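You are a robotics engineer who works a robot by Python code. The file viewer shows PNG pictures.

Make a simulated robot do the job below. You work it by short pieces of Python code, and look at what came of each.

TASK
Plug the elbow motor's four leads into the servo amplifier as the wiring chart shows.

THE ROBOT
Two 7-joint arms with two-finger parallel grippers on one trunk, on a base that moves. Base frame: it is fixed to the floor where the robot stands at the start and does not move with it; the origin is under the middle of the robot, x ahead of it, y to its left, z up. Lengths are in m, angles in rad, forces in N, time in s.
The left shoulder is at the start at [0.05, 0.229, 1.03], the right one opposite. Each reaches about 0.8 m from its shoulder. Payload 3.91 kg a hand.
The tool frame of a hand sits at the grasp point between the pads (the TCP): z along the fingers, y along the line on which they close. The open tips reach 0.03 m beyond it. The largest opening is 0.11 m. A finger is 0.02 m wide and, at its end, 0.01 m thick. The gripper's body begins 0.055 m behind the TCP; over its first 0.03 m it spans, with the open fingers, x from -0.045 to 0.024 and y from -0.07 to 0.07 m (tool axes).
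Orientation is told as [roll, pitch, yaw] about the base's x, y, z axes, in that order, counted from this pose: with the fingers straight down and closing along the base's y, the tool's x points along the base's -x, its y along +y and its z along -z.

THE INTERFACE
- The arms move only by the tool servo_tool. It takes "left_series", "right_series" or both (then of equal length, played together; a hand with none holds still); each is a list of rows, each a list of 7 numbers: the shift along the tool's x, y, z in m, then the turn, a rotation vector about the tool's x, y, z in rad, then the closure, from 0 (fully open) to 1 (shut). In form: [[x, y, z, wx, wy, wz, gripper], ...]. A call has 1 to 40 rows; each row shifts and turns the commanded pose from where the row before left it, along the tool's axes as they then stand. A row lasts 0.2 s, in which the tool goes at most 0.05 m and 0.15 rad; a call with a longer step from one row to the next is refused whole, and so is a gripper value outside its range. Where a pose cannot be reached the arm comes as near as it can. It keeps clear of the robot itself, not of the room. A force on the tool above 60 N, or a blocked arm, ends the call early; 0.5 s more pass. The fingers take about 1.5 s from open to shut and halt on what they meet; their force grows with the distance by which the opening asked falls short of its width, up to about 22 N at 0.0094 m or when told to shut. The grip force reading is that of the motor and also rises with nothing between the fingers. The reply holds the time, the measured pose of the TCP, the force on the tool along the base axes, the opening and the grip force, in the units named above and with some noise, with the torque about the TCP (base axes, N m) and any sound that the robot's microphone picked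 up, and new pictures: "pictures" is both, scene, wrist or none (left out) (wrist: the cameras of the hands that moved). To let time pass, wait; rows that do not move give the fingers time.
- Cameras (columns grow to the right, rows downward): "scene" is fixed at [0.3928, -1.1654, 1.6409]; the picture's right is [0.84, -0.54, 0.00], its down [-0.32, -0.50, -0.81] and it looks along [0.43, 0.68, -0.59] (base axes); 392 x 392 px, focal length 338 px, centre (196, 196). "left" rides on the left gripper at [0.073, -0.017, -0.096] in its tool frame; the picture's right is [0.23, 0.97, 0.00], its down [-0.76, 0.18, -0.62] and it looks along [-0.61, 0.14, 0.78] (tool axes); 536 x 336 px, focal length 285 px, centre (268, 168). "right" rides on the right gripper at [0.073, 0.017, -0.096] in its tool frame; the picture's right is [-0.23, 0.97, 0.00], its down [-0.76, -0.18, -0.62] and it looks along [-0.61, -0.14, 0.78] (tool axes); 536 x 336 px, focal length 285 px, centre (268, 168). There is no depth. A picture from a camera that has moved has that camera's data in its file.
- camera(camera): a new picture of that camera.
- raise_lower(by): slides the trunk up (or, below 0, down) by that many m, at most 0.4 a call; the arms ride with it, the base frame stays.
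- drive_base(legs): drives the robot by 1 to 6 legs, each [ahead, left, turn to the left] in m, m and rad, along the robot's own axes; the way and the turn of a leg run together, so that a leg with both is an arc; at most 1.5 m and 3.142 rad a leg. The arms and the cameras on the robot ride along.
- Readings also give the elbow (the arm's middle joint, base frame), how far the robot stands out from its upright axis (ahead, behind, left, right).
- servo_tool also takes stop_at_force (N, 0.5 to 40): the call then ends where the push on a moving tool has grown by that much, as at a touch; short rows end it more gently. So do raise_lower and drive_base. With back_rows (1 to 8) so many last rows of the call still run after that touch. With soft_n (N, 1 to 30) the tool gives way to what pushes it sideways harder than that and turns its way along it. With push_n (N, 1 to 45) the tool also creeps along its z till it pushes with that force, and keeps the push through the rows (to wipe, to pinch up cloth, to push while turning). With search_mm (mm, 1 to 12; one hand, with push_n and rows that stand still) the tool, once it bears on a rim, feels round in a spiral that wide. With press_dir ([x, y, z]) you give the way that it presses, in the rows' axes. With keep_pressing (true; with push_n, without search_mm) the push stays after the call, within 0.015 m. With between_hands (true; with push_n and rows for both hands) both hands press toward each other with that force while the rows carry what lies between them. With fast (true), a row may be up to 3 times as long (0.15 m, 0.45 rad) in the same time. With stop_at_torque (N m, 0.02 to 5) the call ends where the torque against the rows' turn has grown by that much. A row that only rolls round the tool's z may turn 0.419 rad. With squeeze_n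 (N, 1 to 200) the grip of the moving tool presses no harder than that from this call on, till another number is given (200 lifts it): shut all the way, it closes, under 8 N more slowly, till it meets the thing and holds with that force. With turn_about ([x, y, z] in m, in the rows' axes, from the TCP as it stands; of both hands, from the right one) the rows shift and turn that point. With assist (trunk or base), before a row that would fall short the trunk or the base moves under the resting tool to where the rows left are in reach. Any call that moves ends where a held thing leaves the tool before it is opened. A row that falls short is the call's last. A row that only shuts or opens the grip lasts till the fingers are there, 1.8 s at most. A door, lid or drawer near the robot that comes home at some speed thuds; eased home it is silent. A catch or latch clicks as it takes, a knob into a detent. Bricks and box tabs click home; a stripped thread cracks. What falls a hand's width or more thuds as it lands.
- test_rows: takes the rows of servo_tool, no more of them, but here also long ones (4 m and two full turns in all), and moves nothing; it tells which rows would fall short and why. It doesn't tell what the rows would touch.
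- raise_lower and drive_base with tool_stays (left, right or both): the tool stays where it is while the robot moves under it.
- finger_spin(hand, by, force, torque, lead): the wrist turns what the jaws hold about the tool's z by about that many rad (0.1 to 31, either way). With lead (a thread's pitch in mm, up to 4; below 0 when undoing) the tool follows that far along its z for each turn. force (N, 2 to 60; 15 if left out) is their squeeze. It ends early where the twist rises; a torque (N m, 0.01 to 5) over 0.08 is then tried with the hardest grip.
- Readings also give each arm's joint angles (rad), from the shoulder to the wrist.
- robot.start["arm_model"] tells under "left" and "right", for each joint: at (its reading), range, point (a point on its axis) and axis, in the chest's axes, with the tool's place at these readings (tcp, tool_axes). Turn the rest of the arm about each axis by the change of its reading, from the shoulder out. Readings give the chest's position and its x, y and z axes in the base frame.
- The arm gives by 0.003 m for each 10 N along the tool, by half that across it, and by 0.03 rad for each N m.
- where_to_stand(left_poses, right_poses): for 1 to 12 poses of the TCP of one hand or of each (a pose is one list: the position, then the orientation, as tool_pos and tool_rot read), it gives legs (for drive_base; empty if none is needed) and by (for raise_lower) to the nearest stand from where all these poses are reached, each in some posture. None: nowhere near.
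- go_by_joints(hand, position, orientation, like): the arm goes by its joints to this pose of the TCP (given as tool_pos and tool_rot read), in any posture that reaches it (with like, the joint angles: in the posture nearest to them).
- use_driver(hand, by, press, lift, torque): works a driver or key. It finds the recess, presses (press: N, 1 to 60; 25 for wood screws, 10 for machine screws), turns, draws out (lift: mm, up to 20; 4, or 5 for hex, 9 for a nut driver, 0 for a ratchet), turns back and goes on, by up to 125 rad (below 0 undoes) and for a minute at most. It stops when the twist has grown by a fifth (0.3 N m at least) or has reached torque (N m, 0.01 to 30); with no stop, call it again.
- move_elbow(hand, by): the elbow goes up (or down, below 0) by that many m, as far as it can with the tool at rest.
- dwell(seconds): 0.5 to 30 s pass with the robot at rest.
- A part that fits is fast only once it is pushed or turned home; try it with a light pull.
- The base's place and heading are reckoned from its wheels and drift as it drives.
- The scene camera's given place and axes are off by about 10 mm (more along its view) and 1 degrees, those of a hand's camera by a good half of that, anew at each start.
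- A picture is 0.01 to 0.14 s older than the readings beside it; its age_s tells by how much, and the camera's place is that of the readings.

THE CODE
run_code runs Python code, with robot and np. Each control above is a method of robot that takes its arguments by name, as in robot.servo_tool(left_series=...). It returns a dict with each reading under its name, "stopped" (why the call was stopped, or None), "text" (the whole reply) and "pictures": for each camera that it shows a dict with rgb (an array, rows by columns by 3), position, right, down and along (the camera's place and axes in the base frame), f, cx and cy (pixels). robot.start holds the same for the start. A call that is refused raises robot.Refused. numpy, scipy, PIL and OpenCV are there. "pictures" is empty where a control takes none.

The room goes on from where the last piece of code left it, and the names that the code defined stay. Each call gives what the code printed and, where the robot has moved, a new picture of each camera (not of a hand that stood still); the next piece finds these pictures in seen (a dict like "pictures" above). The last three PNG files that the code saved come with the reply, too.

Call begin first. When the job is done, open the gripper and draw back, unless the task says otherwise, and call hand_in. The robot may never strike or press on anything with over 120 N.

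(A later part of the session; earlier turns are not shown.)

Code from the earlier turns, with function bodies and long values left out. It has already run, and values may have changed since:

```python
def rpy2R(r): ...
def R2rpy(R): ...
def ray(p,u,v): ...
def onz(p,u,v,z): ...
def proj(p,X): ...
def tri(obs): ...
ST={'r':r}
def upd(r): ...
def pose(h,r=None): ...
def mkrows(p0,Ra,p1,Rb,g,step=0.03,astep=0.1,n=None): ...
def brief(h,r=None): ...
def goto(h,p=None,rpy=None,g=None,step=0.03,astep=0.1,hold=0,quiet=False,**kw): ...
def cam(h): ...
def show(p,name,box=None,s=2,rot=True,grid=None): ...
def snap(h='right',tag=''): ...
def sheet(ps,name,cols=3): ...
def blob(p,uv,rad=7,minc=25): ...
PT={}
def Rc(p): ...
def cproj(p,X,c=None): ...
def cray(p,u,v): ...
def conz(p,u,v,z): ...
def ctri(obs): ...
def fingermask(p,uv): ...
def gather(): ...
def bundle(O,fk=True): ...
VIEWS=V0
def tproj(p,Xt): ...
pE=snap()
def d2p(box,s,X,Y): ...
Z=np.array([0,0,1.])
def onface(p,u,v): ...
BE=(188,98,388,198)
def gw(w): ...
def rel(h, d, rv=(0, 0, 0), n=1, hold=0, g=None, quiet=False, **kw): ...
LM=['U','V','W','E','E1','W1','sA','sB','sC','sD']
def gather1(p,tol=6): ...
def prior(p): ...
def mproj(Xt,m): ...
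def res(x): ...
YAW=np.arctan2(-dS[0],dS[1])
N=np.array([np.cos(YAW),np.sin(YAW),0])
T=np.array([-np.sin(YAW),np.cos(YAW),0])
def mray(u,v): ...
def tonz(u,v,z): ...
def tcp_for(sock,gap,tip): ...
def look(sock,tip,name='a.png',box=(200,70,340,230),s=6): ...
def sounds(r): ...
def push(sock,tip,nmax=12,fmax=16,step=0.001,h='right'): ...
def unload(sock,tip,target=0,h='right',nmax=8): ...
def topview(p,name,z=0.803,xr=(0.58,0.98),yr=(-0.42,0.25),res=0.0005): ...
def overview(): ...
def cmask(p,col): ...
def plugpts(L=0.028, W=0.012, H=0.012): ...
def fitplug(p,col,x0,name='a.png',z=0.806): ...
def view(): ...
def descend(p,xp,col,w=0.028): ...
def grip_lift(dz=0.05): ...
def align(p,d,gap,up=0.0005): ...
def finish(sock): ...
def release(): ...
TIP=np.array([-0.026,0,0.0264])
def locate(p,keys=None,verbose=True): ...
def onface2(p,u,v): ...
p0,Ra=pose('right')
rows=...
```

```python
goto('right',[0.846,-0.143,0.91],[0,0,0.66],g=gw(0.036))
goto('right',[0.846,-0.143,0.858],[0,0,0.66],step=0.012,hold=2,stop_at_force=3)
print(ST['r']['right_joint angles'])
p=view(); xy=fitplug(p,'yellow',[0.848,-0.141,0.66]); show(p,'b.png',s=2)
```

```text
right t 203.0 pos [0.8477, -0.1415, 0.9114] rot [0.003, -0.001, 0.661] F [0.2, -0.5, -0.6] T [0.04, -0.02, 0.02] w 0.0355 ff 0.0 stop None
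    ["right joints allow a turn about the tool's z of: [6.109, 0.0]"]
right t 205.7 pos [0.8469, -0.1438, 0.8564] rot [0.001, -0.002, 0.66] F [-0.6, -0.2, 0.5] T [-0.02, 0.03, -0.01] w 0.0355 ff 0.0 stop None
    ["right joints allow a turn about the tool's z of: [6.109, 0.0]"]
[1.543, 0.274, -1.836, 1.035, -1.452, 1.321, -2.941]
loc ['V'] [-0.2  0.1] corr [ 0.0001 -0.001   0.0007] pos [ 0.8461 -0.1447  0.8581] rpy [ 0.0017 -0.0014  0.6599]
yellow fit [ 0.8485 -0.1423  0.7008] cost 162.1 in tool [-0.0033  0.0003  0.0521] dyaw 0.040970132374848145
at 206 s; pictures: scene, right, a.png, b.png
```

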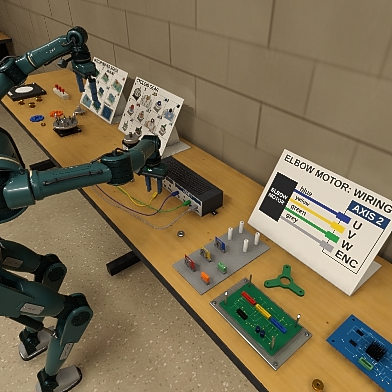

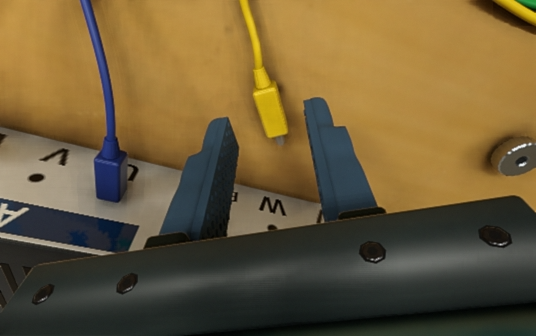

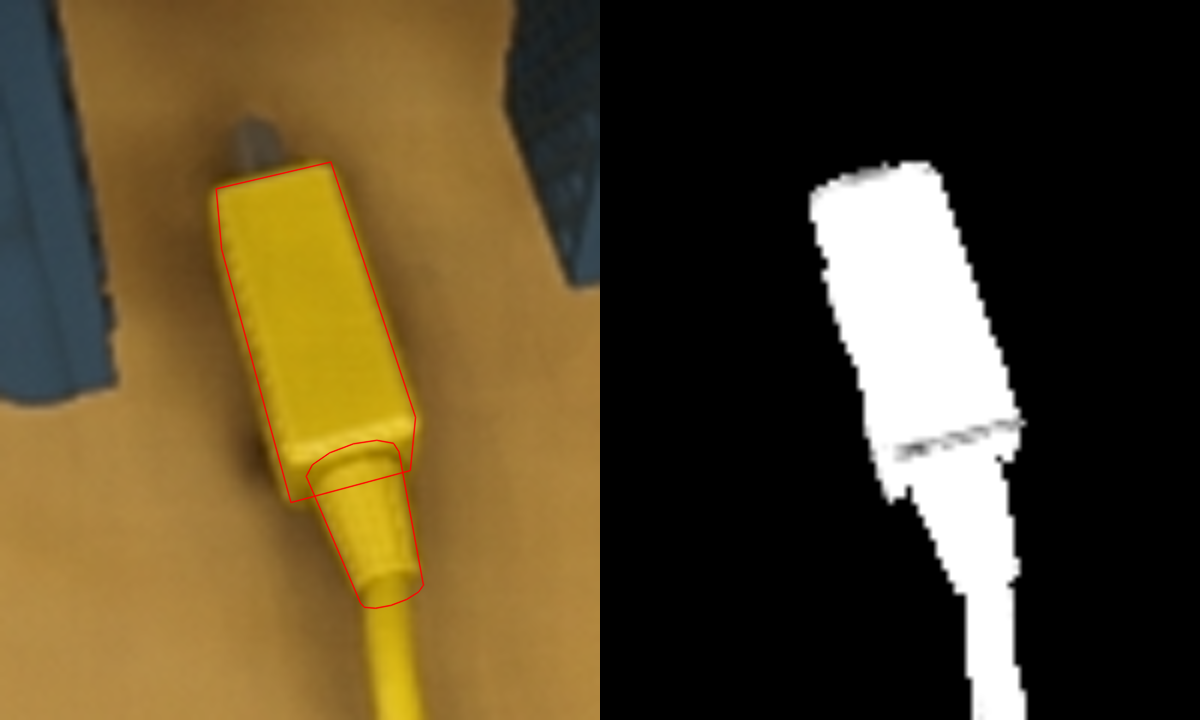

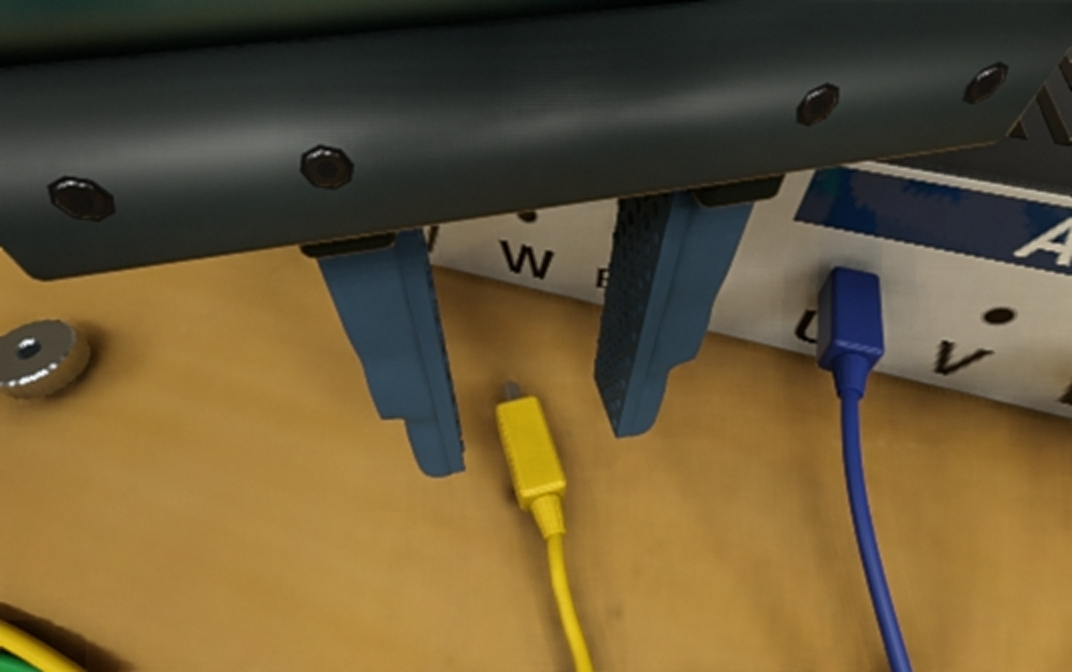

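```python
p,xy=descend(p,[xy[0],xy[1],0.665],'yellow')
pa,pb=grip_lift(0.055)
```

```text
right t 209.1 pos [0.847, -0.1431, 0.8289] rot [0.001, -0.002, 0.66] F [0.0, 0.4, 0.1] T [0.0, -0.02, -0.01] w 0.0276 ff 0.1 stop None
    ["right joints allow a turn about the tool's z of: [6.109, 0.0]"]
loc [] [] corr [0. 0. 0.] pos [ 0.8469 -0.1433  0.8295] rpy [ 0.0023 -0.0013  0.6603]
yellow fit [ 0.8477 -0.1433  0.6714] cost 180.0 in tool [-0.0006 -0.0006  0.0235] dyaw 0.011129034413346894
right t 210.8 pos [0.8469, -0.1429, 0.8292] rot [0.003, -0.002, 0.669] F [0.9, -0.2, -0.2] T [0.0, -0.02, -0.01] w 0.012 ff 21.9 stop None
    ["right joints allow a turn about the tool's z of: [6.109, 0.0]"]
loc [] [] corr [0. 0. 0.] pos [ 0.8466 -0.1426  0.8294] rpy [ 0.0023 -0.0018  0.6691]
right t 214.0 pos [0.8454, -0.1435, 0.8861] rot [0.003, -0.002, 0.669] F [-0.1, 0.9, -0.1] T [-0.01, 0.01, 0.0] w 0.012 ff 22.1 stop None
    ["right joints allow a turn about the tool's z of: [6.109, 0.0]"]
loc ['V', 'W1'] [-0.1  0.  -0.2  0. ] corr [ 0.0003 -0.0013  0.0003] pos [ 0.8464 -0.144   0.8866] rpy [ 0.0029 -0.0009  0.669 ]
at 214 s; pictures: scene, right, a.png, b.png
```

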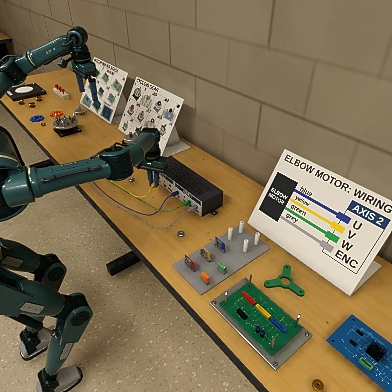

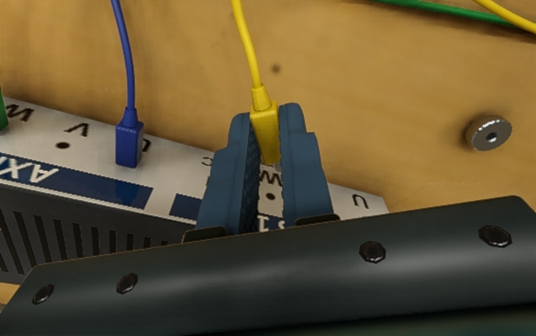

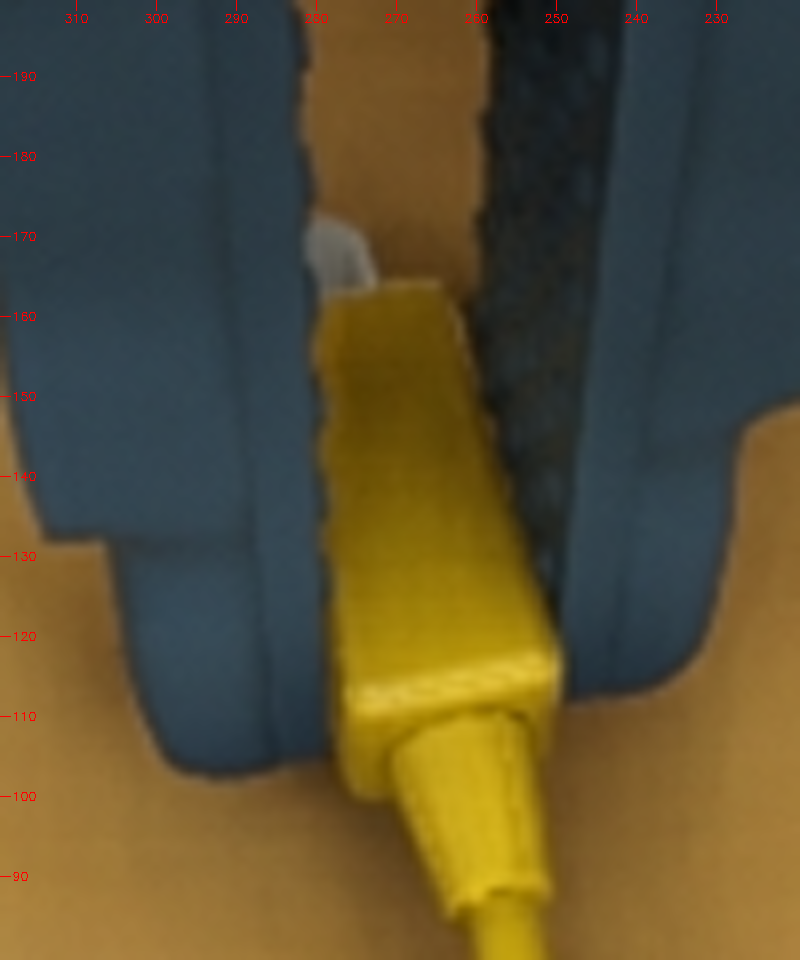

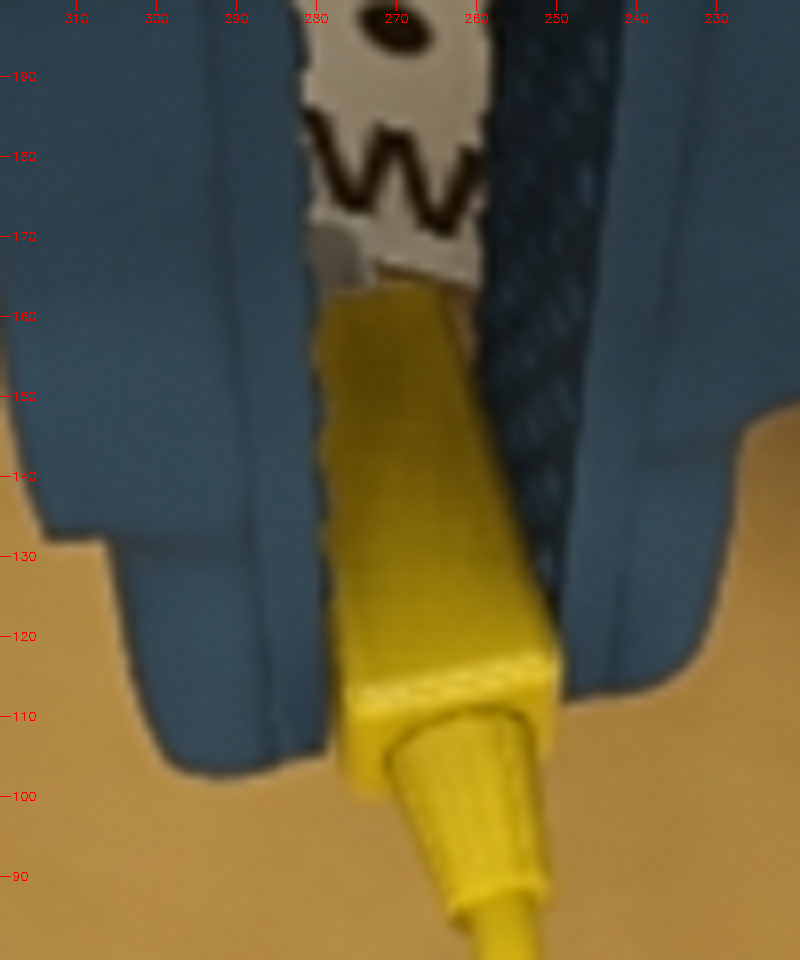

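```python
TIP=np.array([-0.0250,0,0.0245])
goto('right',[0.85,-0.165,0.895],[0,0,0.3],step=0.006,astep=0.05,stop_at_force=4)
goto('right',tcp_for('V',0.028,TIP)+Z*0.03,[0,0,YAW],step=0.006,astep=0.05,stop_at_force=4)
p=view(); show(p,'b.png',s=2)
```

```text
right t 216.6 pos [0.8511, -0.163, 0.8949] rot [-0.008, 0.0, 0.294] F [-0.4, 0.2, 0.2] T [0.0, -0.03, -0.01] w 0.012 ff 21.7 stop None
    ["right joints allow a turn about the tool's z of: [5.76, -0.349]"]
right t 220.8 pos [0.8735, -0.2545, 0.8898] rot [0.005, 0.003, 0.111] F [-0.3, 0.2, 0.8] T [0.01, 0.01, -0.01] w 0.012 ff 21.6 stop None
    ["right joints allow a turn about the tool's z of: [5.76, -0.349]"]
loc ['E1', 'W1', 'sC'] [-0.2 -0.   0.2 -0.1 -0.3  0.1] corr [-0.0005 -0.0003  0.0003] pos [ 0.8717 -0.2544  0.8902] rpy [0.0021 0.0025 0.1123]
at 221 s; pictures: scene, right, b.png
```

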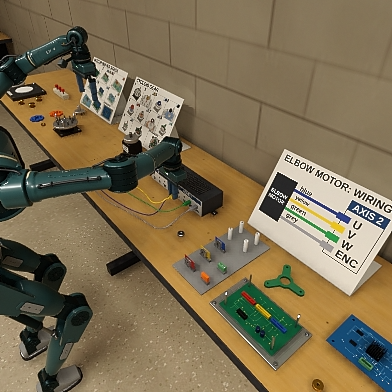

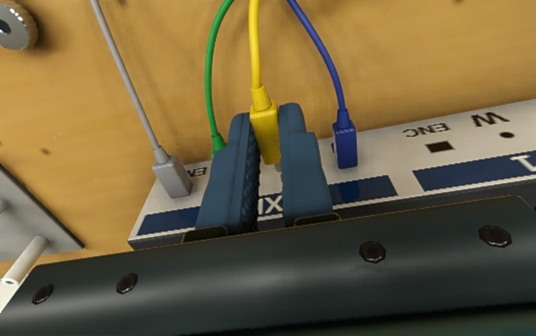

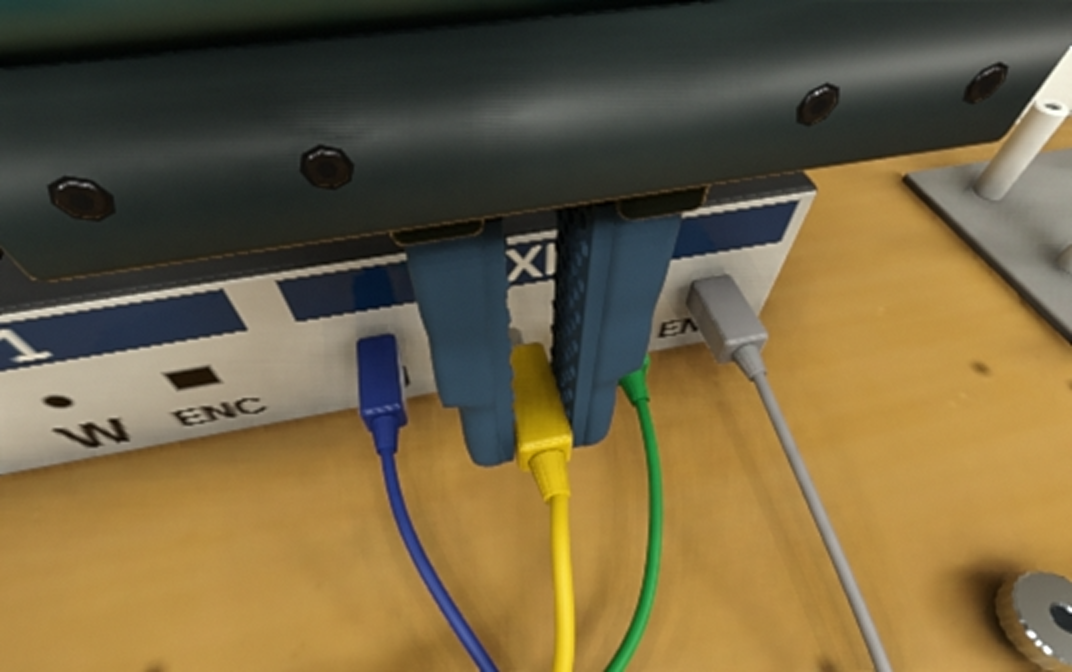

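```python
LM.remove('V')
goto('right',tcp_for('V',0.012,TIP),[0,0,YAW],step=0.004,hold=2,stop_at_force=3)
p,d=look('V',TIP,name='b.png')
align(p,d,0.003,up=-0.0003)
p,d=look('V',TIP,box=(240,140,320,210),s=12)
```

```text
right t 223.6 pos [0.8861, -0.2508, 0.8599] rot [0.003, 0.002, 0.112] F [0.1, 0.3, 0.2] T [0.01, 0.02, -0.05] w 0.012 ff 21.8 stop None
    ["right joints allow a turn about the tool's z of: [5.76, -0.349]"]
loc ['E1'] [ 0.1 -0.1] corr [-0.0005  0.0003 -0.0002] pos [ 0.8854 -0.2509  0.8602] rpy [0.0031 0.0022 0.1122]
tip-socket along,left,up (mm) [-13.73   0.82  -0.05] F [-0.17, 0.18, -0.42] w 0.012
right t 225.5 pos [0.8961, -0.2504, 0.8611] rot [-0.004, -0.004, 0.11] F [0.3, 0.4, 0.5] T [0.02, 0.01, 0.0] w 0.012 ff 22.7 stop None
    ["right joints allow a turn about the tool's z of: [5.76, -0.175]"]
loc [] [] corr [0. 0. 0.] pos [ 0.8969 -0.2511  0.8596] rpy [-0.0033 -0.0036  0.1112]
tip-socket along,left,up (mm) [-2.23 -0.9  -0.51] F [-0.04, 0.33, -0.2] w 0.012
at 226 s; pictures: scene, right, b.png, a.png
```

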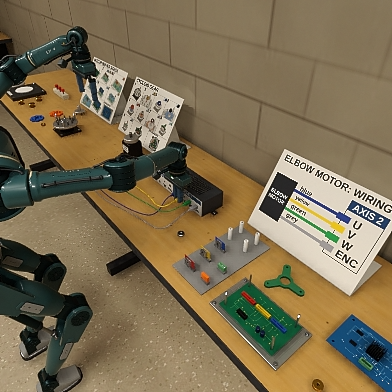

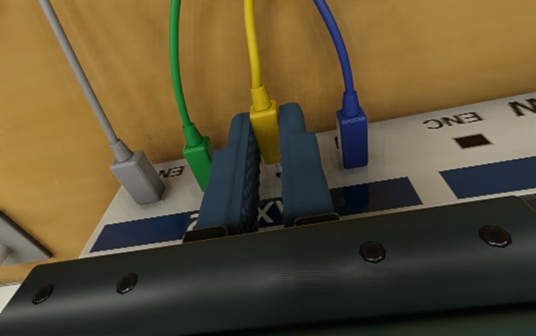

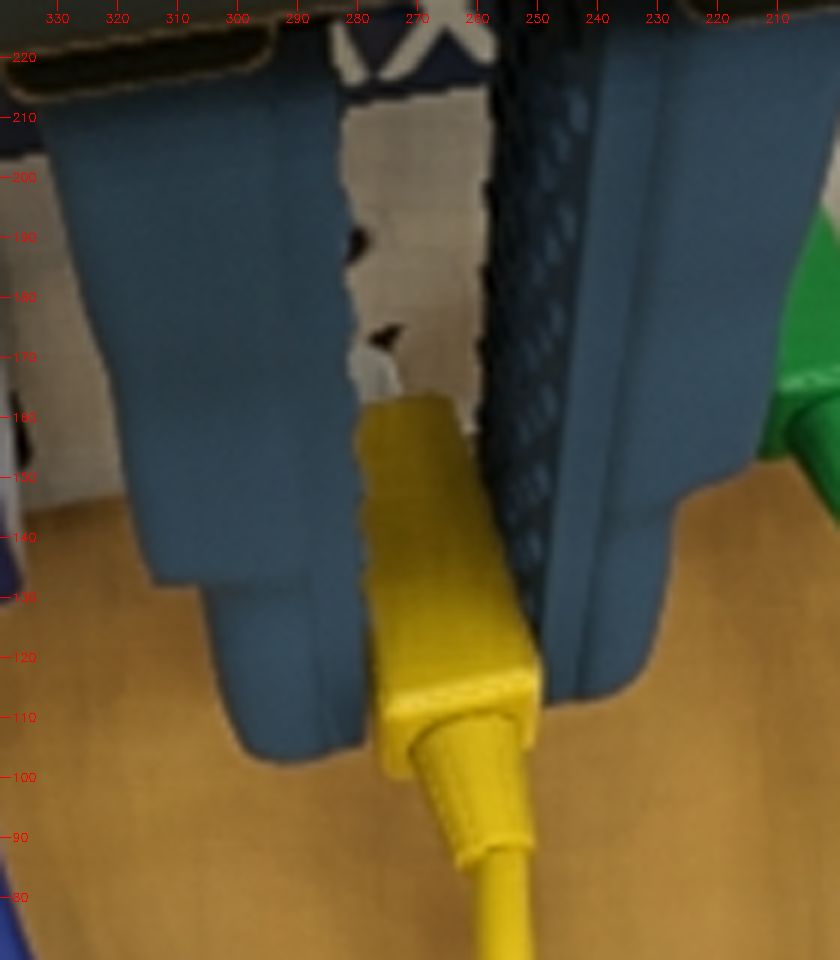

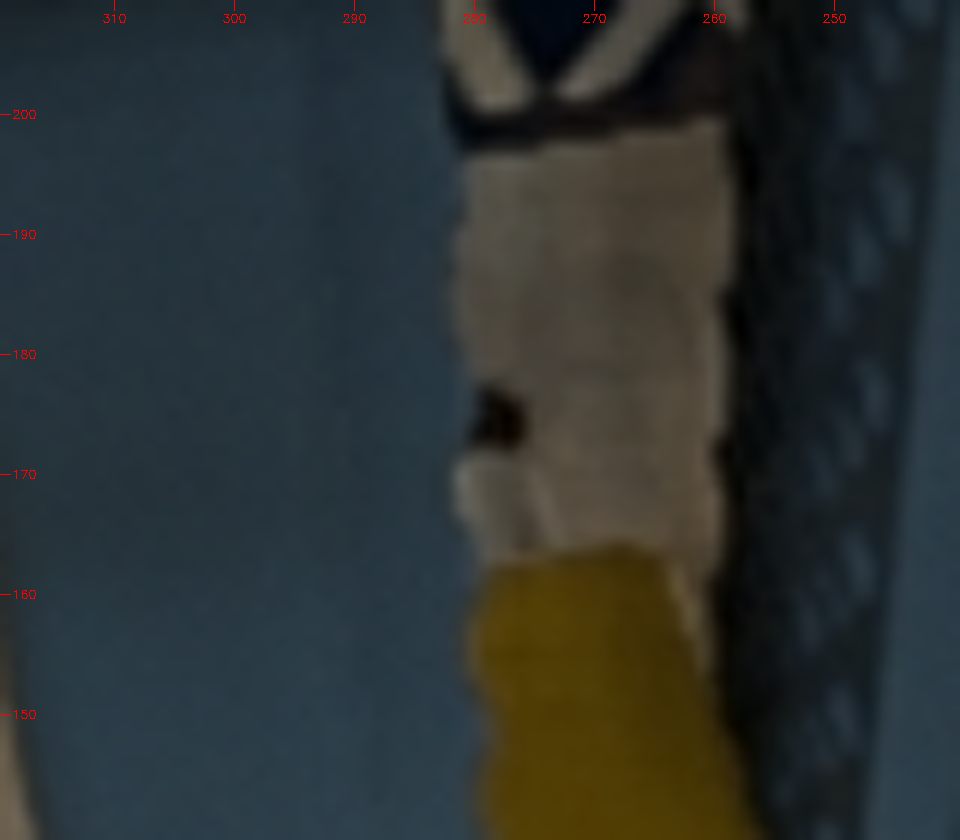

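```python
rel('right',N*0.0013,hold=1,quiet=True)
push('V',TIP,nmax=6,fmax=4,step=0.0008)
p,d=look('V',TIP,box=(240,140,320,210),s=12)
```

```text
0 depth -1.1 F [-0.2  0.3 -0.1] T [0.01, 0.02, -0.05] w 0.012 []
1 depth -0.5 F [-0.1 -0.1 -0.4] T [-0.02, -0.03, -0.02] w 0.012 []
2 depth -0.5 F [ 0.  -0.3 -0.2] T [0.02, 0.03, -0.04] w 0.012 []
3 depth 0.5 F [-0.8 -0.3  0.3] T [-0.04, 0.05, -0.02] w 0.012 []
4 depth 2.4 F [-2.7 -0.6 -0. ] T [-0.05, 0.08, -0.04] w 0.012 []
5 depth 2.4 F [-2.6 -0.9  0.2] T [-0.02, -0.01, -0.06] w 0.012 []
loc [] [] corr [0. 0. 0.] pos [ 0.901  -0.2499  0.8599] rpy [-0.0034 -0.002   0.1104]
tip-socket along,left,up (mm) [ 1.93 -0.16 -0.18] F [-2.41, -0.92, 0.27] w 0.012
at 232 s; pictures: scene, right, a.png
```

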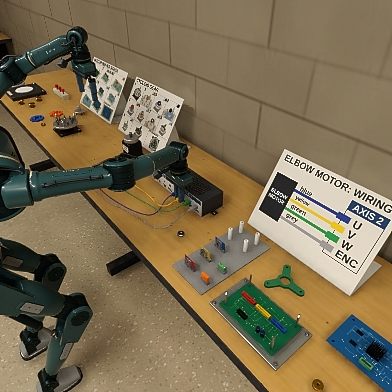

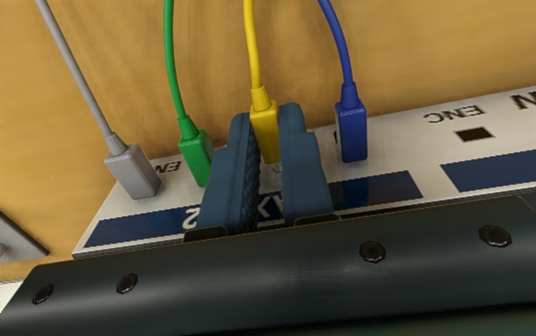

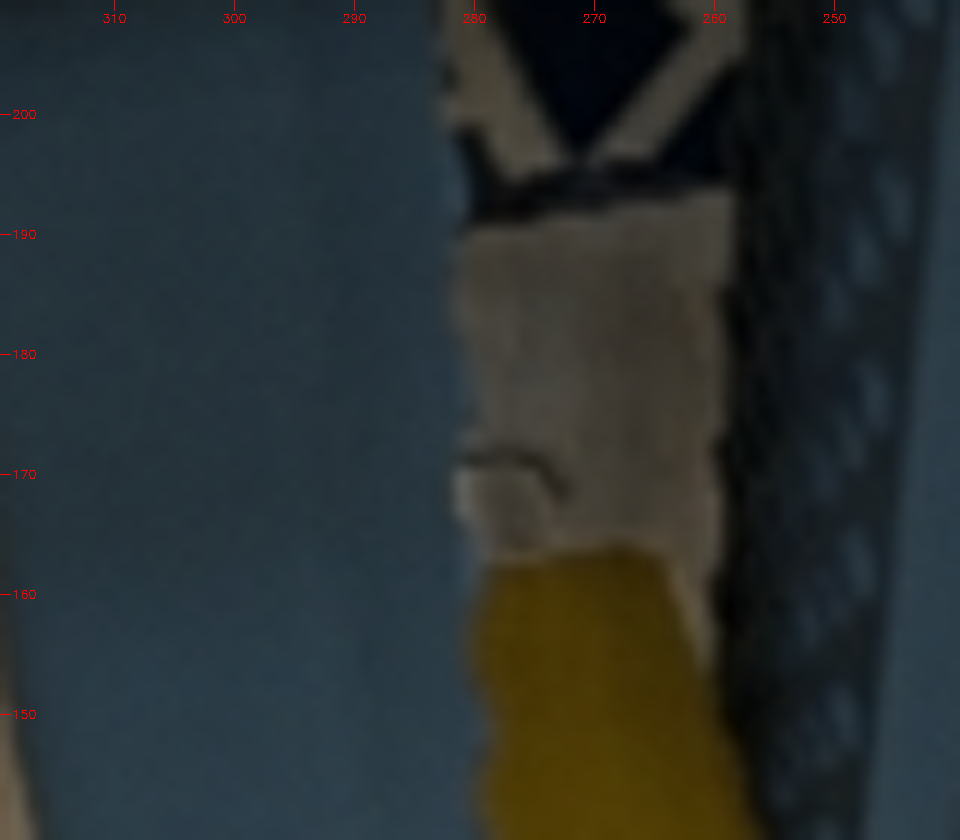

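```python
push('V',TIP,nmax=16,fmax=17)
p,d=look('V',TIP,box=(220,90,320,210),s=9)
```

```text
0 depth 2.8 F [-3.7 -0.1  0.3] T [-0.02, 0.09, 0.0] w 0.012 []
1 depth 2.3 F [-4.3  0.9  0.3] T [0.02, 0.08, 0.01] w 0.012 []
2 depth 4.6 F [-6.4 -0.2  0.5] T [0.02, 0.14, -0.02] w 0.012 []
3 depth 4.0 F [-8.2 -0.   1.1] T [0.04, 0.17, -0.01] w 0.012 []
4 depth 4.3 F [-8.9  0.1  1.4] T [0.0, 0.19, -0.03] w 0.012 []
5 depth 4.3 F [-8.9  0.2  1.4] T [-0.02, 0.17, -0.03] w 0.012 []
6 depth 5.4 F [-10.8  -0.5   2.2] T [-0.07, 0.24, -0.07] w 0.012 []
7 depth 5.6 F [-11.3   0.    0.1] T [-0.03, 0.27, -0.01] w 0.012 []
8 depth 8.4 F [-9.  -0.1 -0.2] T [-0.07, 0.23, -0.04] w 0.012 ['heard: snap']
9 depth 8.6 F [-8.8  0.2 -0.2] T [-0.06, 0.22, 0.01] w 0.012 []
10 depth 8.8 F [-11.2   0.3   0.2] T [-0.05, 0.22, -0.05] w 0.012 []
11 depth 8.8 F [-12.5  -0.2   0.3] T [-0.03, 0.24, -0.01] w 0.012 []
12 depth 8.8 F [-16.8  -1.    0.7] T [-0.01, 0.28, -0.05] w 0.012 []
13 depth 8.7 F [-19.5   0.3   1. ] T [-0.02, 0.31, -0.03] w 0.012 []
loc [] [] corr [0. 0. 0.] pos [ 0.9087 -0.2492  0.8604] rpy [-0.0025  0.0177  0.1133]
tip-socket along,left,up (mm) [ 9.2  -0.18 -0.25] F [-19.42, -2.38, 0.8] w 0.012
at 246 s; pictures: scene, right, a.png
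```

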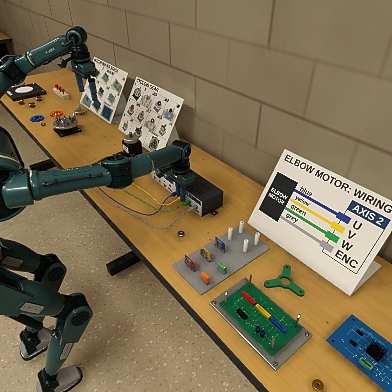

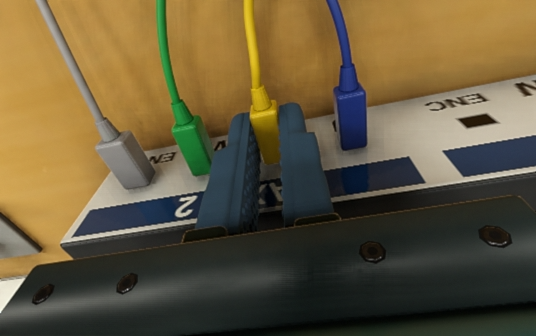

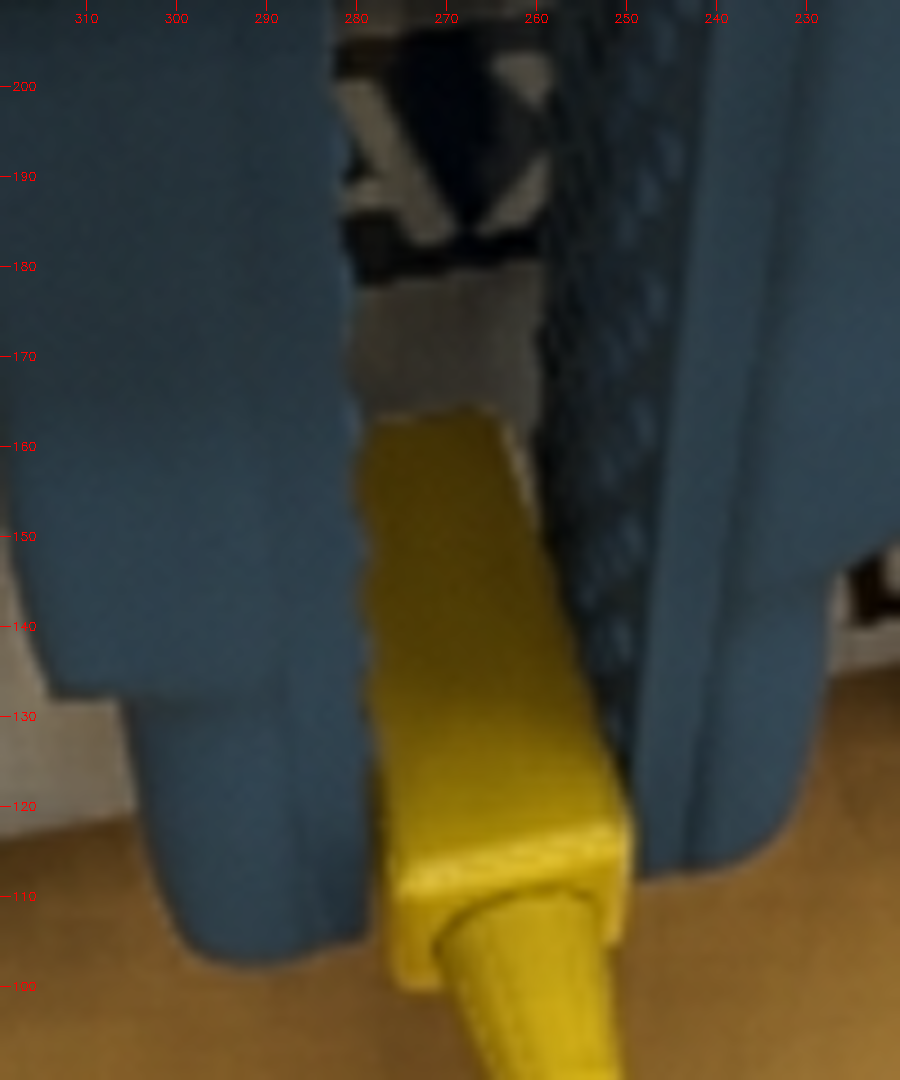

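```python
finish('V'); release()
p0,Ra=pose('right')
for pos,rpy in [([0.925,-0.265,0.95],[0,0.5,0.11]),([0.92,-0.25,0.93],[0,0,-1.3]),([0.93,-0.24,0.93],[0,0.0,-1.2])]:
    print(robot.test_rows(right_series=mkrows(p0,Ra,pos,rpy2R(rpy),0.6))['text'])
```

```text
depth 8.7 F [-8.9  0.2  0. ] []
  depth 8.7 F [-3.1  0.1 -1.1] []
  depth 8.7 F [-1.5  1.7 -4.3] []
  depth 8.7 F [-0.3  1.  -2.8] []
  depth 8.7 F [-0.   0.8 -2.9] []
  depth 8.8 F [-0.3  0.1 -0.1] []
loc [] [] corr [0. 0. 0.] pos [ 0.9084 -0.249   0.8605] rpy [-0.0026 -0.0035  0.1121]
tip-socket along,left,up (mm) [9.41 0.02 0.41] F [-0.28, 0.0, -0.24] w 0.012
  depth 8.7 F [ 2.3 -0.8  0.2] []
loc [] [] corr [0. 0. 0.] pos [ 0.9081 -0.249   0.8602] rpy [-0.0041 -0.006   0.1105]
tip-socket along,left,up (mm) [ 9.22 -0.12  0.18] F [2.31, -1.0, -0.65] w 0.012
  depth 8.7 F [ 2.1 -1.2 -0.4] []
  depth 8.8 F [ 0.4 -0.4  0.1] []
right t 255.4 pos [0.908, -0.2496, 0.8606] rot [-0.003, -0.005, 0.111] F [-0.6, -0.2, -1.0] T [0.0, -0.03, 0.01] w 0.0241 ff 0.0 stop None
    ["right joints allow a turn about the tool's z of: [5.76, -0.175]"]
right t 258.2 pos [0.9047, -0.2495, 0.9196] rot [-0.003, -0.005, 0.111] F [-1.0, 0.4, 0.5] T [-0.02, 0.03, 0.01] w 0.0241 ff 0.0 stop None
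    ["right joints allow a turn about the tool's z of: [5.76, -0.175]"]
right hand would fall short: row 3, 4, 5, 6 (row 3: joint 7 at its end (1 is at the shoulder); short by 0.007 m and 0.087 rad; no clear posture reaches the last pose from here; it does with the base 0.2 m ahead and 0.0 to the left; with assist the robot looks for a place from which the rows are in reach)
every row is in reach
every row is in reach
at 259 s; pictures: scene, right, a.png, b.png
```

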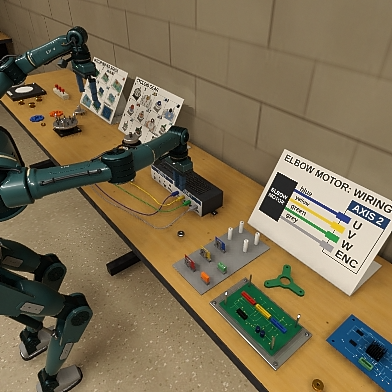

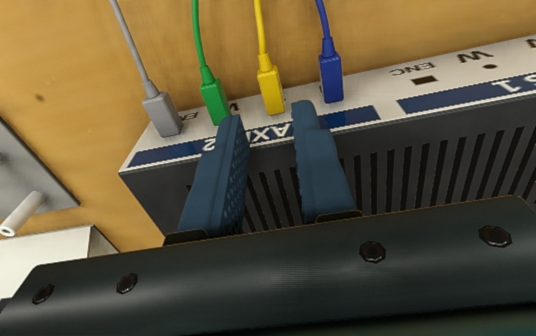

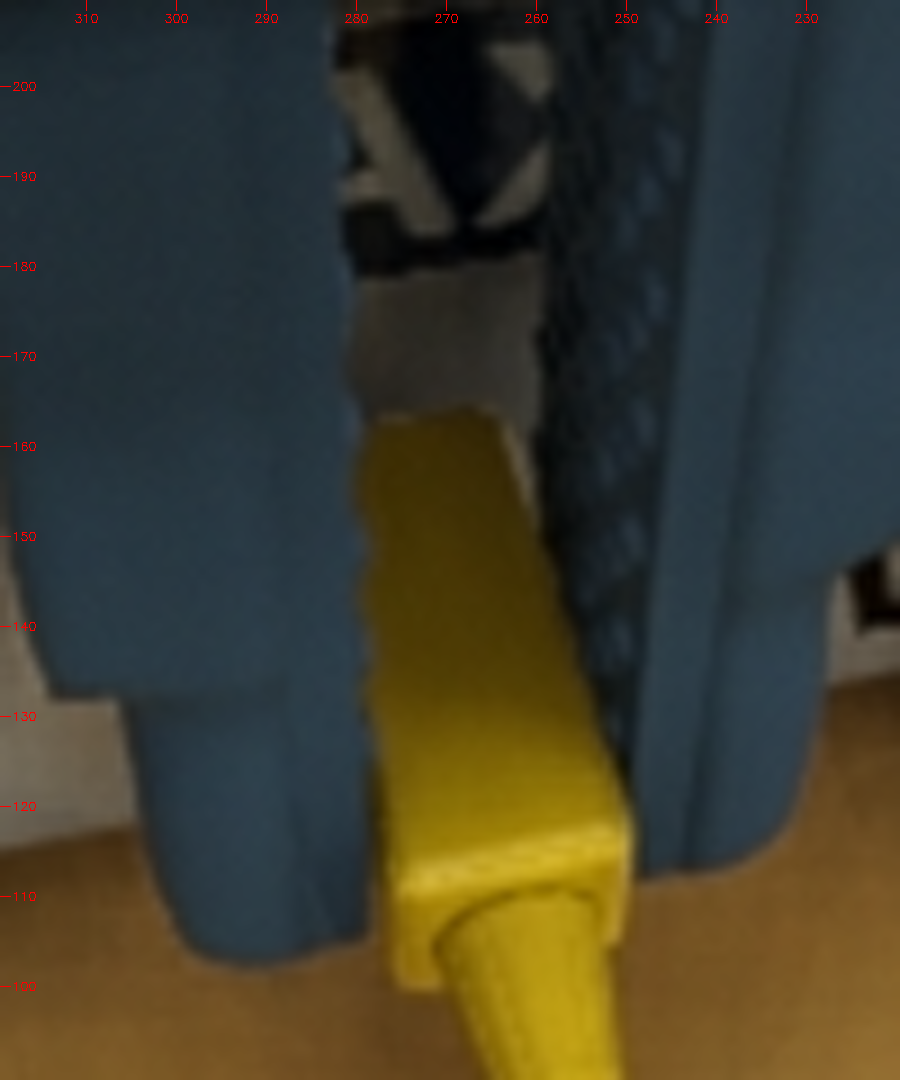

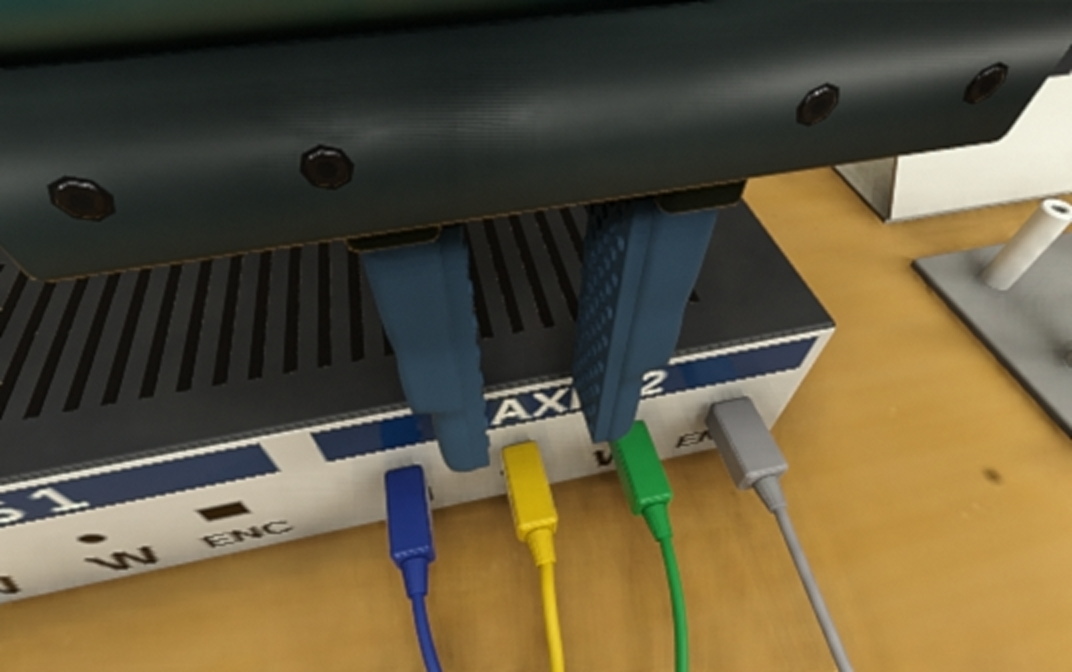

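```python
goto('right',[0.90,-0.26,0.945],[0,0,0.11],g=0,hold=2)
goto('right',[0.90,-0.275,0.93],[0,0,-1.46],hold=2)
p=snap(); VIEWS.pop(); show(p,'a.png',(170,0,370,220),5)
```

```text
right t 259.8 pos [0.8988, -0.2602, 0.945] rot [0.003, 0.001, 0.111] F [0.2, 1.0, -0.7] T [0.01, 0.01, 0.0] w 0.0952 ff 0.4 stop None
    ["right joints allow a turn about the tool's z of: [5.76, -0.175]"]
right t 263.5 pos [0.9006, -0.2759, 0.9315] rot [-0.002, -0.001, -1.462] F [-0.1, -0.5, -0.6] T [0.02, 0.01, 0.02] w 0.1099 ff 0.0 stop None
    ["right joints allow a turn about the tool's z of: [4.189, -1.745]"]
at 264 s; pictures: scene, right, a.png
```

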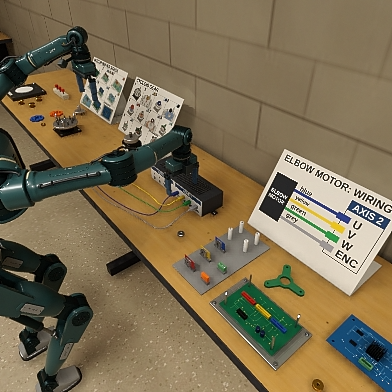

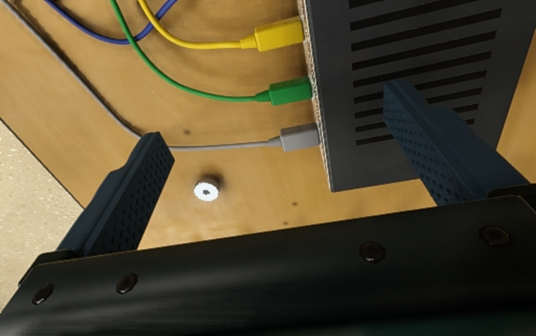

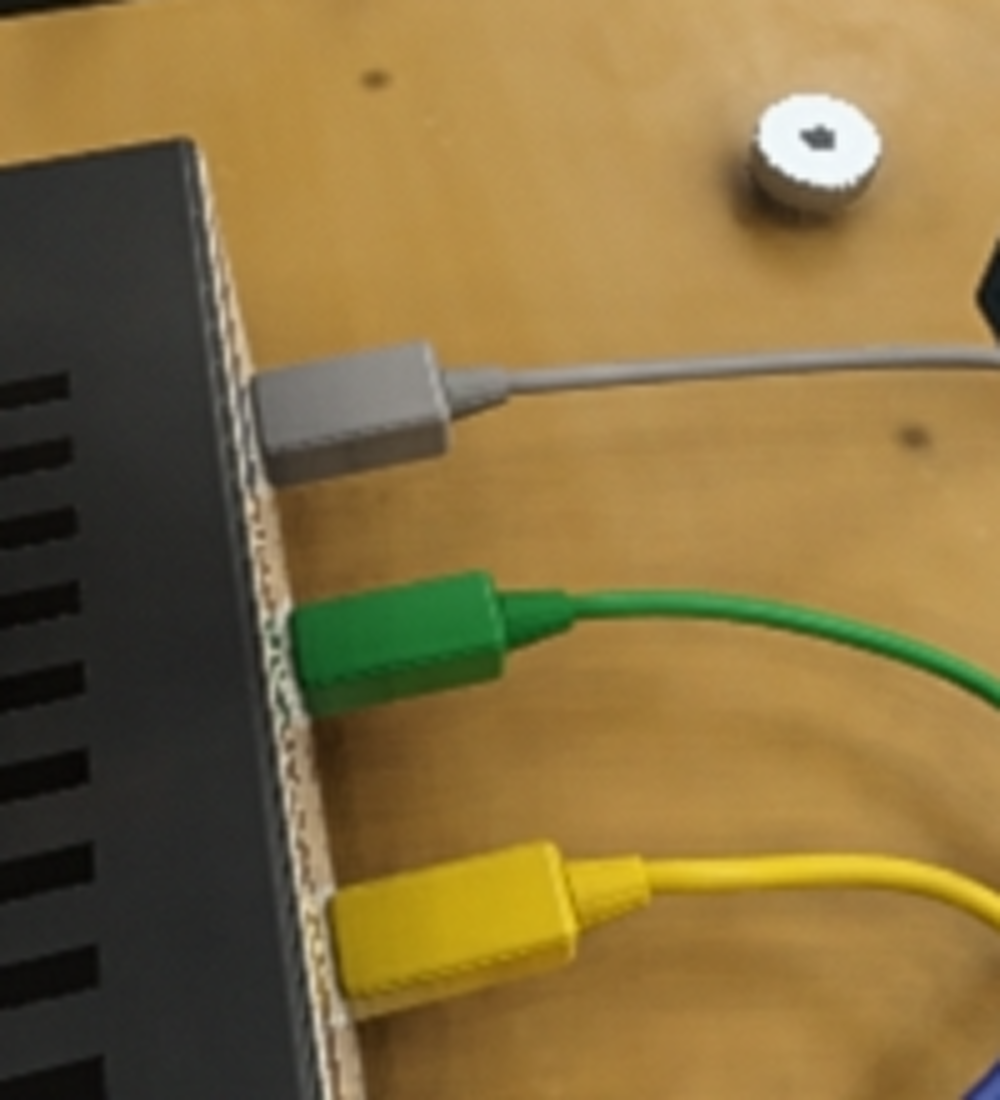

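```python
rel('right',T*0.055,n=4,hold=2)
p=snap(); VIEWS.pop(); show(p,'b.png',(170,20,370,230),5)
goto('right',[0.80,-0.23,1.03],[0,0,0.11],hold=1)
p=snap(); VIEWS.pop(); show(p,'c.png',(130,0,400,230),4)
goto('right',[0.62,-0.22,1.15],[0,0,0.11],hold=2)
upd(robot.dwell(seconds=3))
p=snap(); VIEWS.pop(); show(p,'a.png',s=2.5)
```

```text
right t 265.3 pos [0.8938, -0.2199, 0.93] rot [-0.002, -0.001, -1.46] F [-1.3, 0.5, 1.4] T [-0.02, -0.02, -0.01] w 0.1099 ff 0.0 stop None
    ["right joints allow a turn about the tool's z of: [4.189, -1.92]"]
right t 269.5 pos [0.801, -0.2308, 1.0297] rot [-0.004, -0.002, 0.111] F [-0.3, 0.2, 0.0] T [-0.02, 0.0, 0.0] w 0.1099 ff 0.1 stop None
    ["right joints allow a turn about the tool's z of: [5.585, -0.698]"]
right t 272.1 pos [0.6206, -0.2171, 1.1513] rot [0.001, 0.002, 0.107] F [0.6, 0.5, 0.1] T [0.02, 0.02, -0.02] w 0.1099 ff 0.0 stop None
    ["right joints allow a turn about the tool's z of: [5.411, -1.222]"]
at 276 s; pictures: scene, right, b.png, c.png, a.png
```

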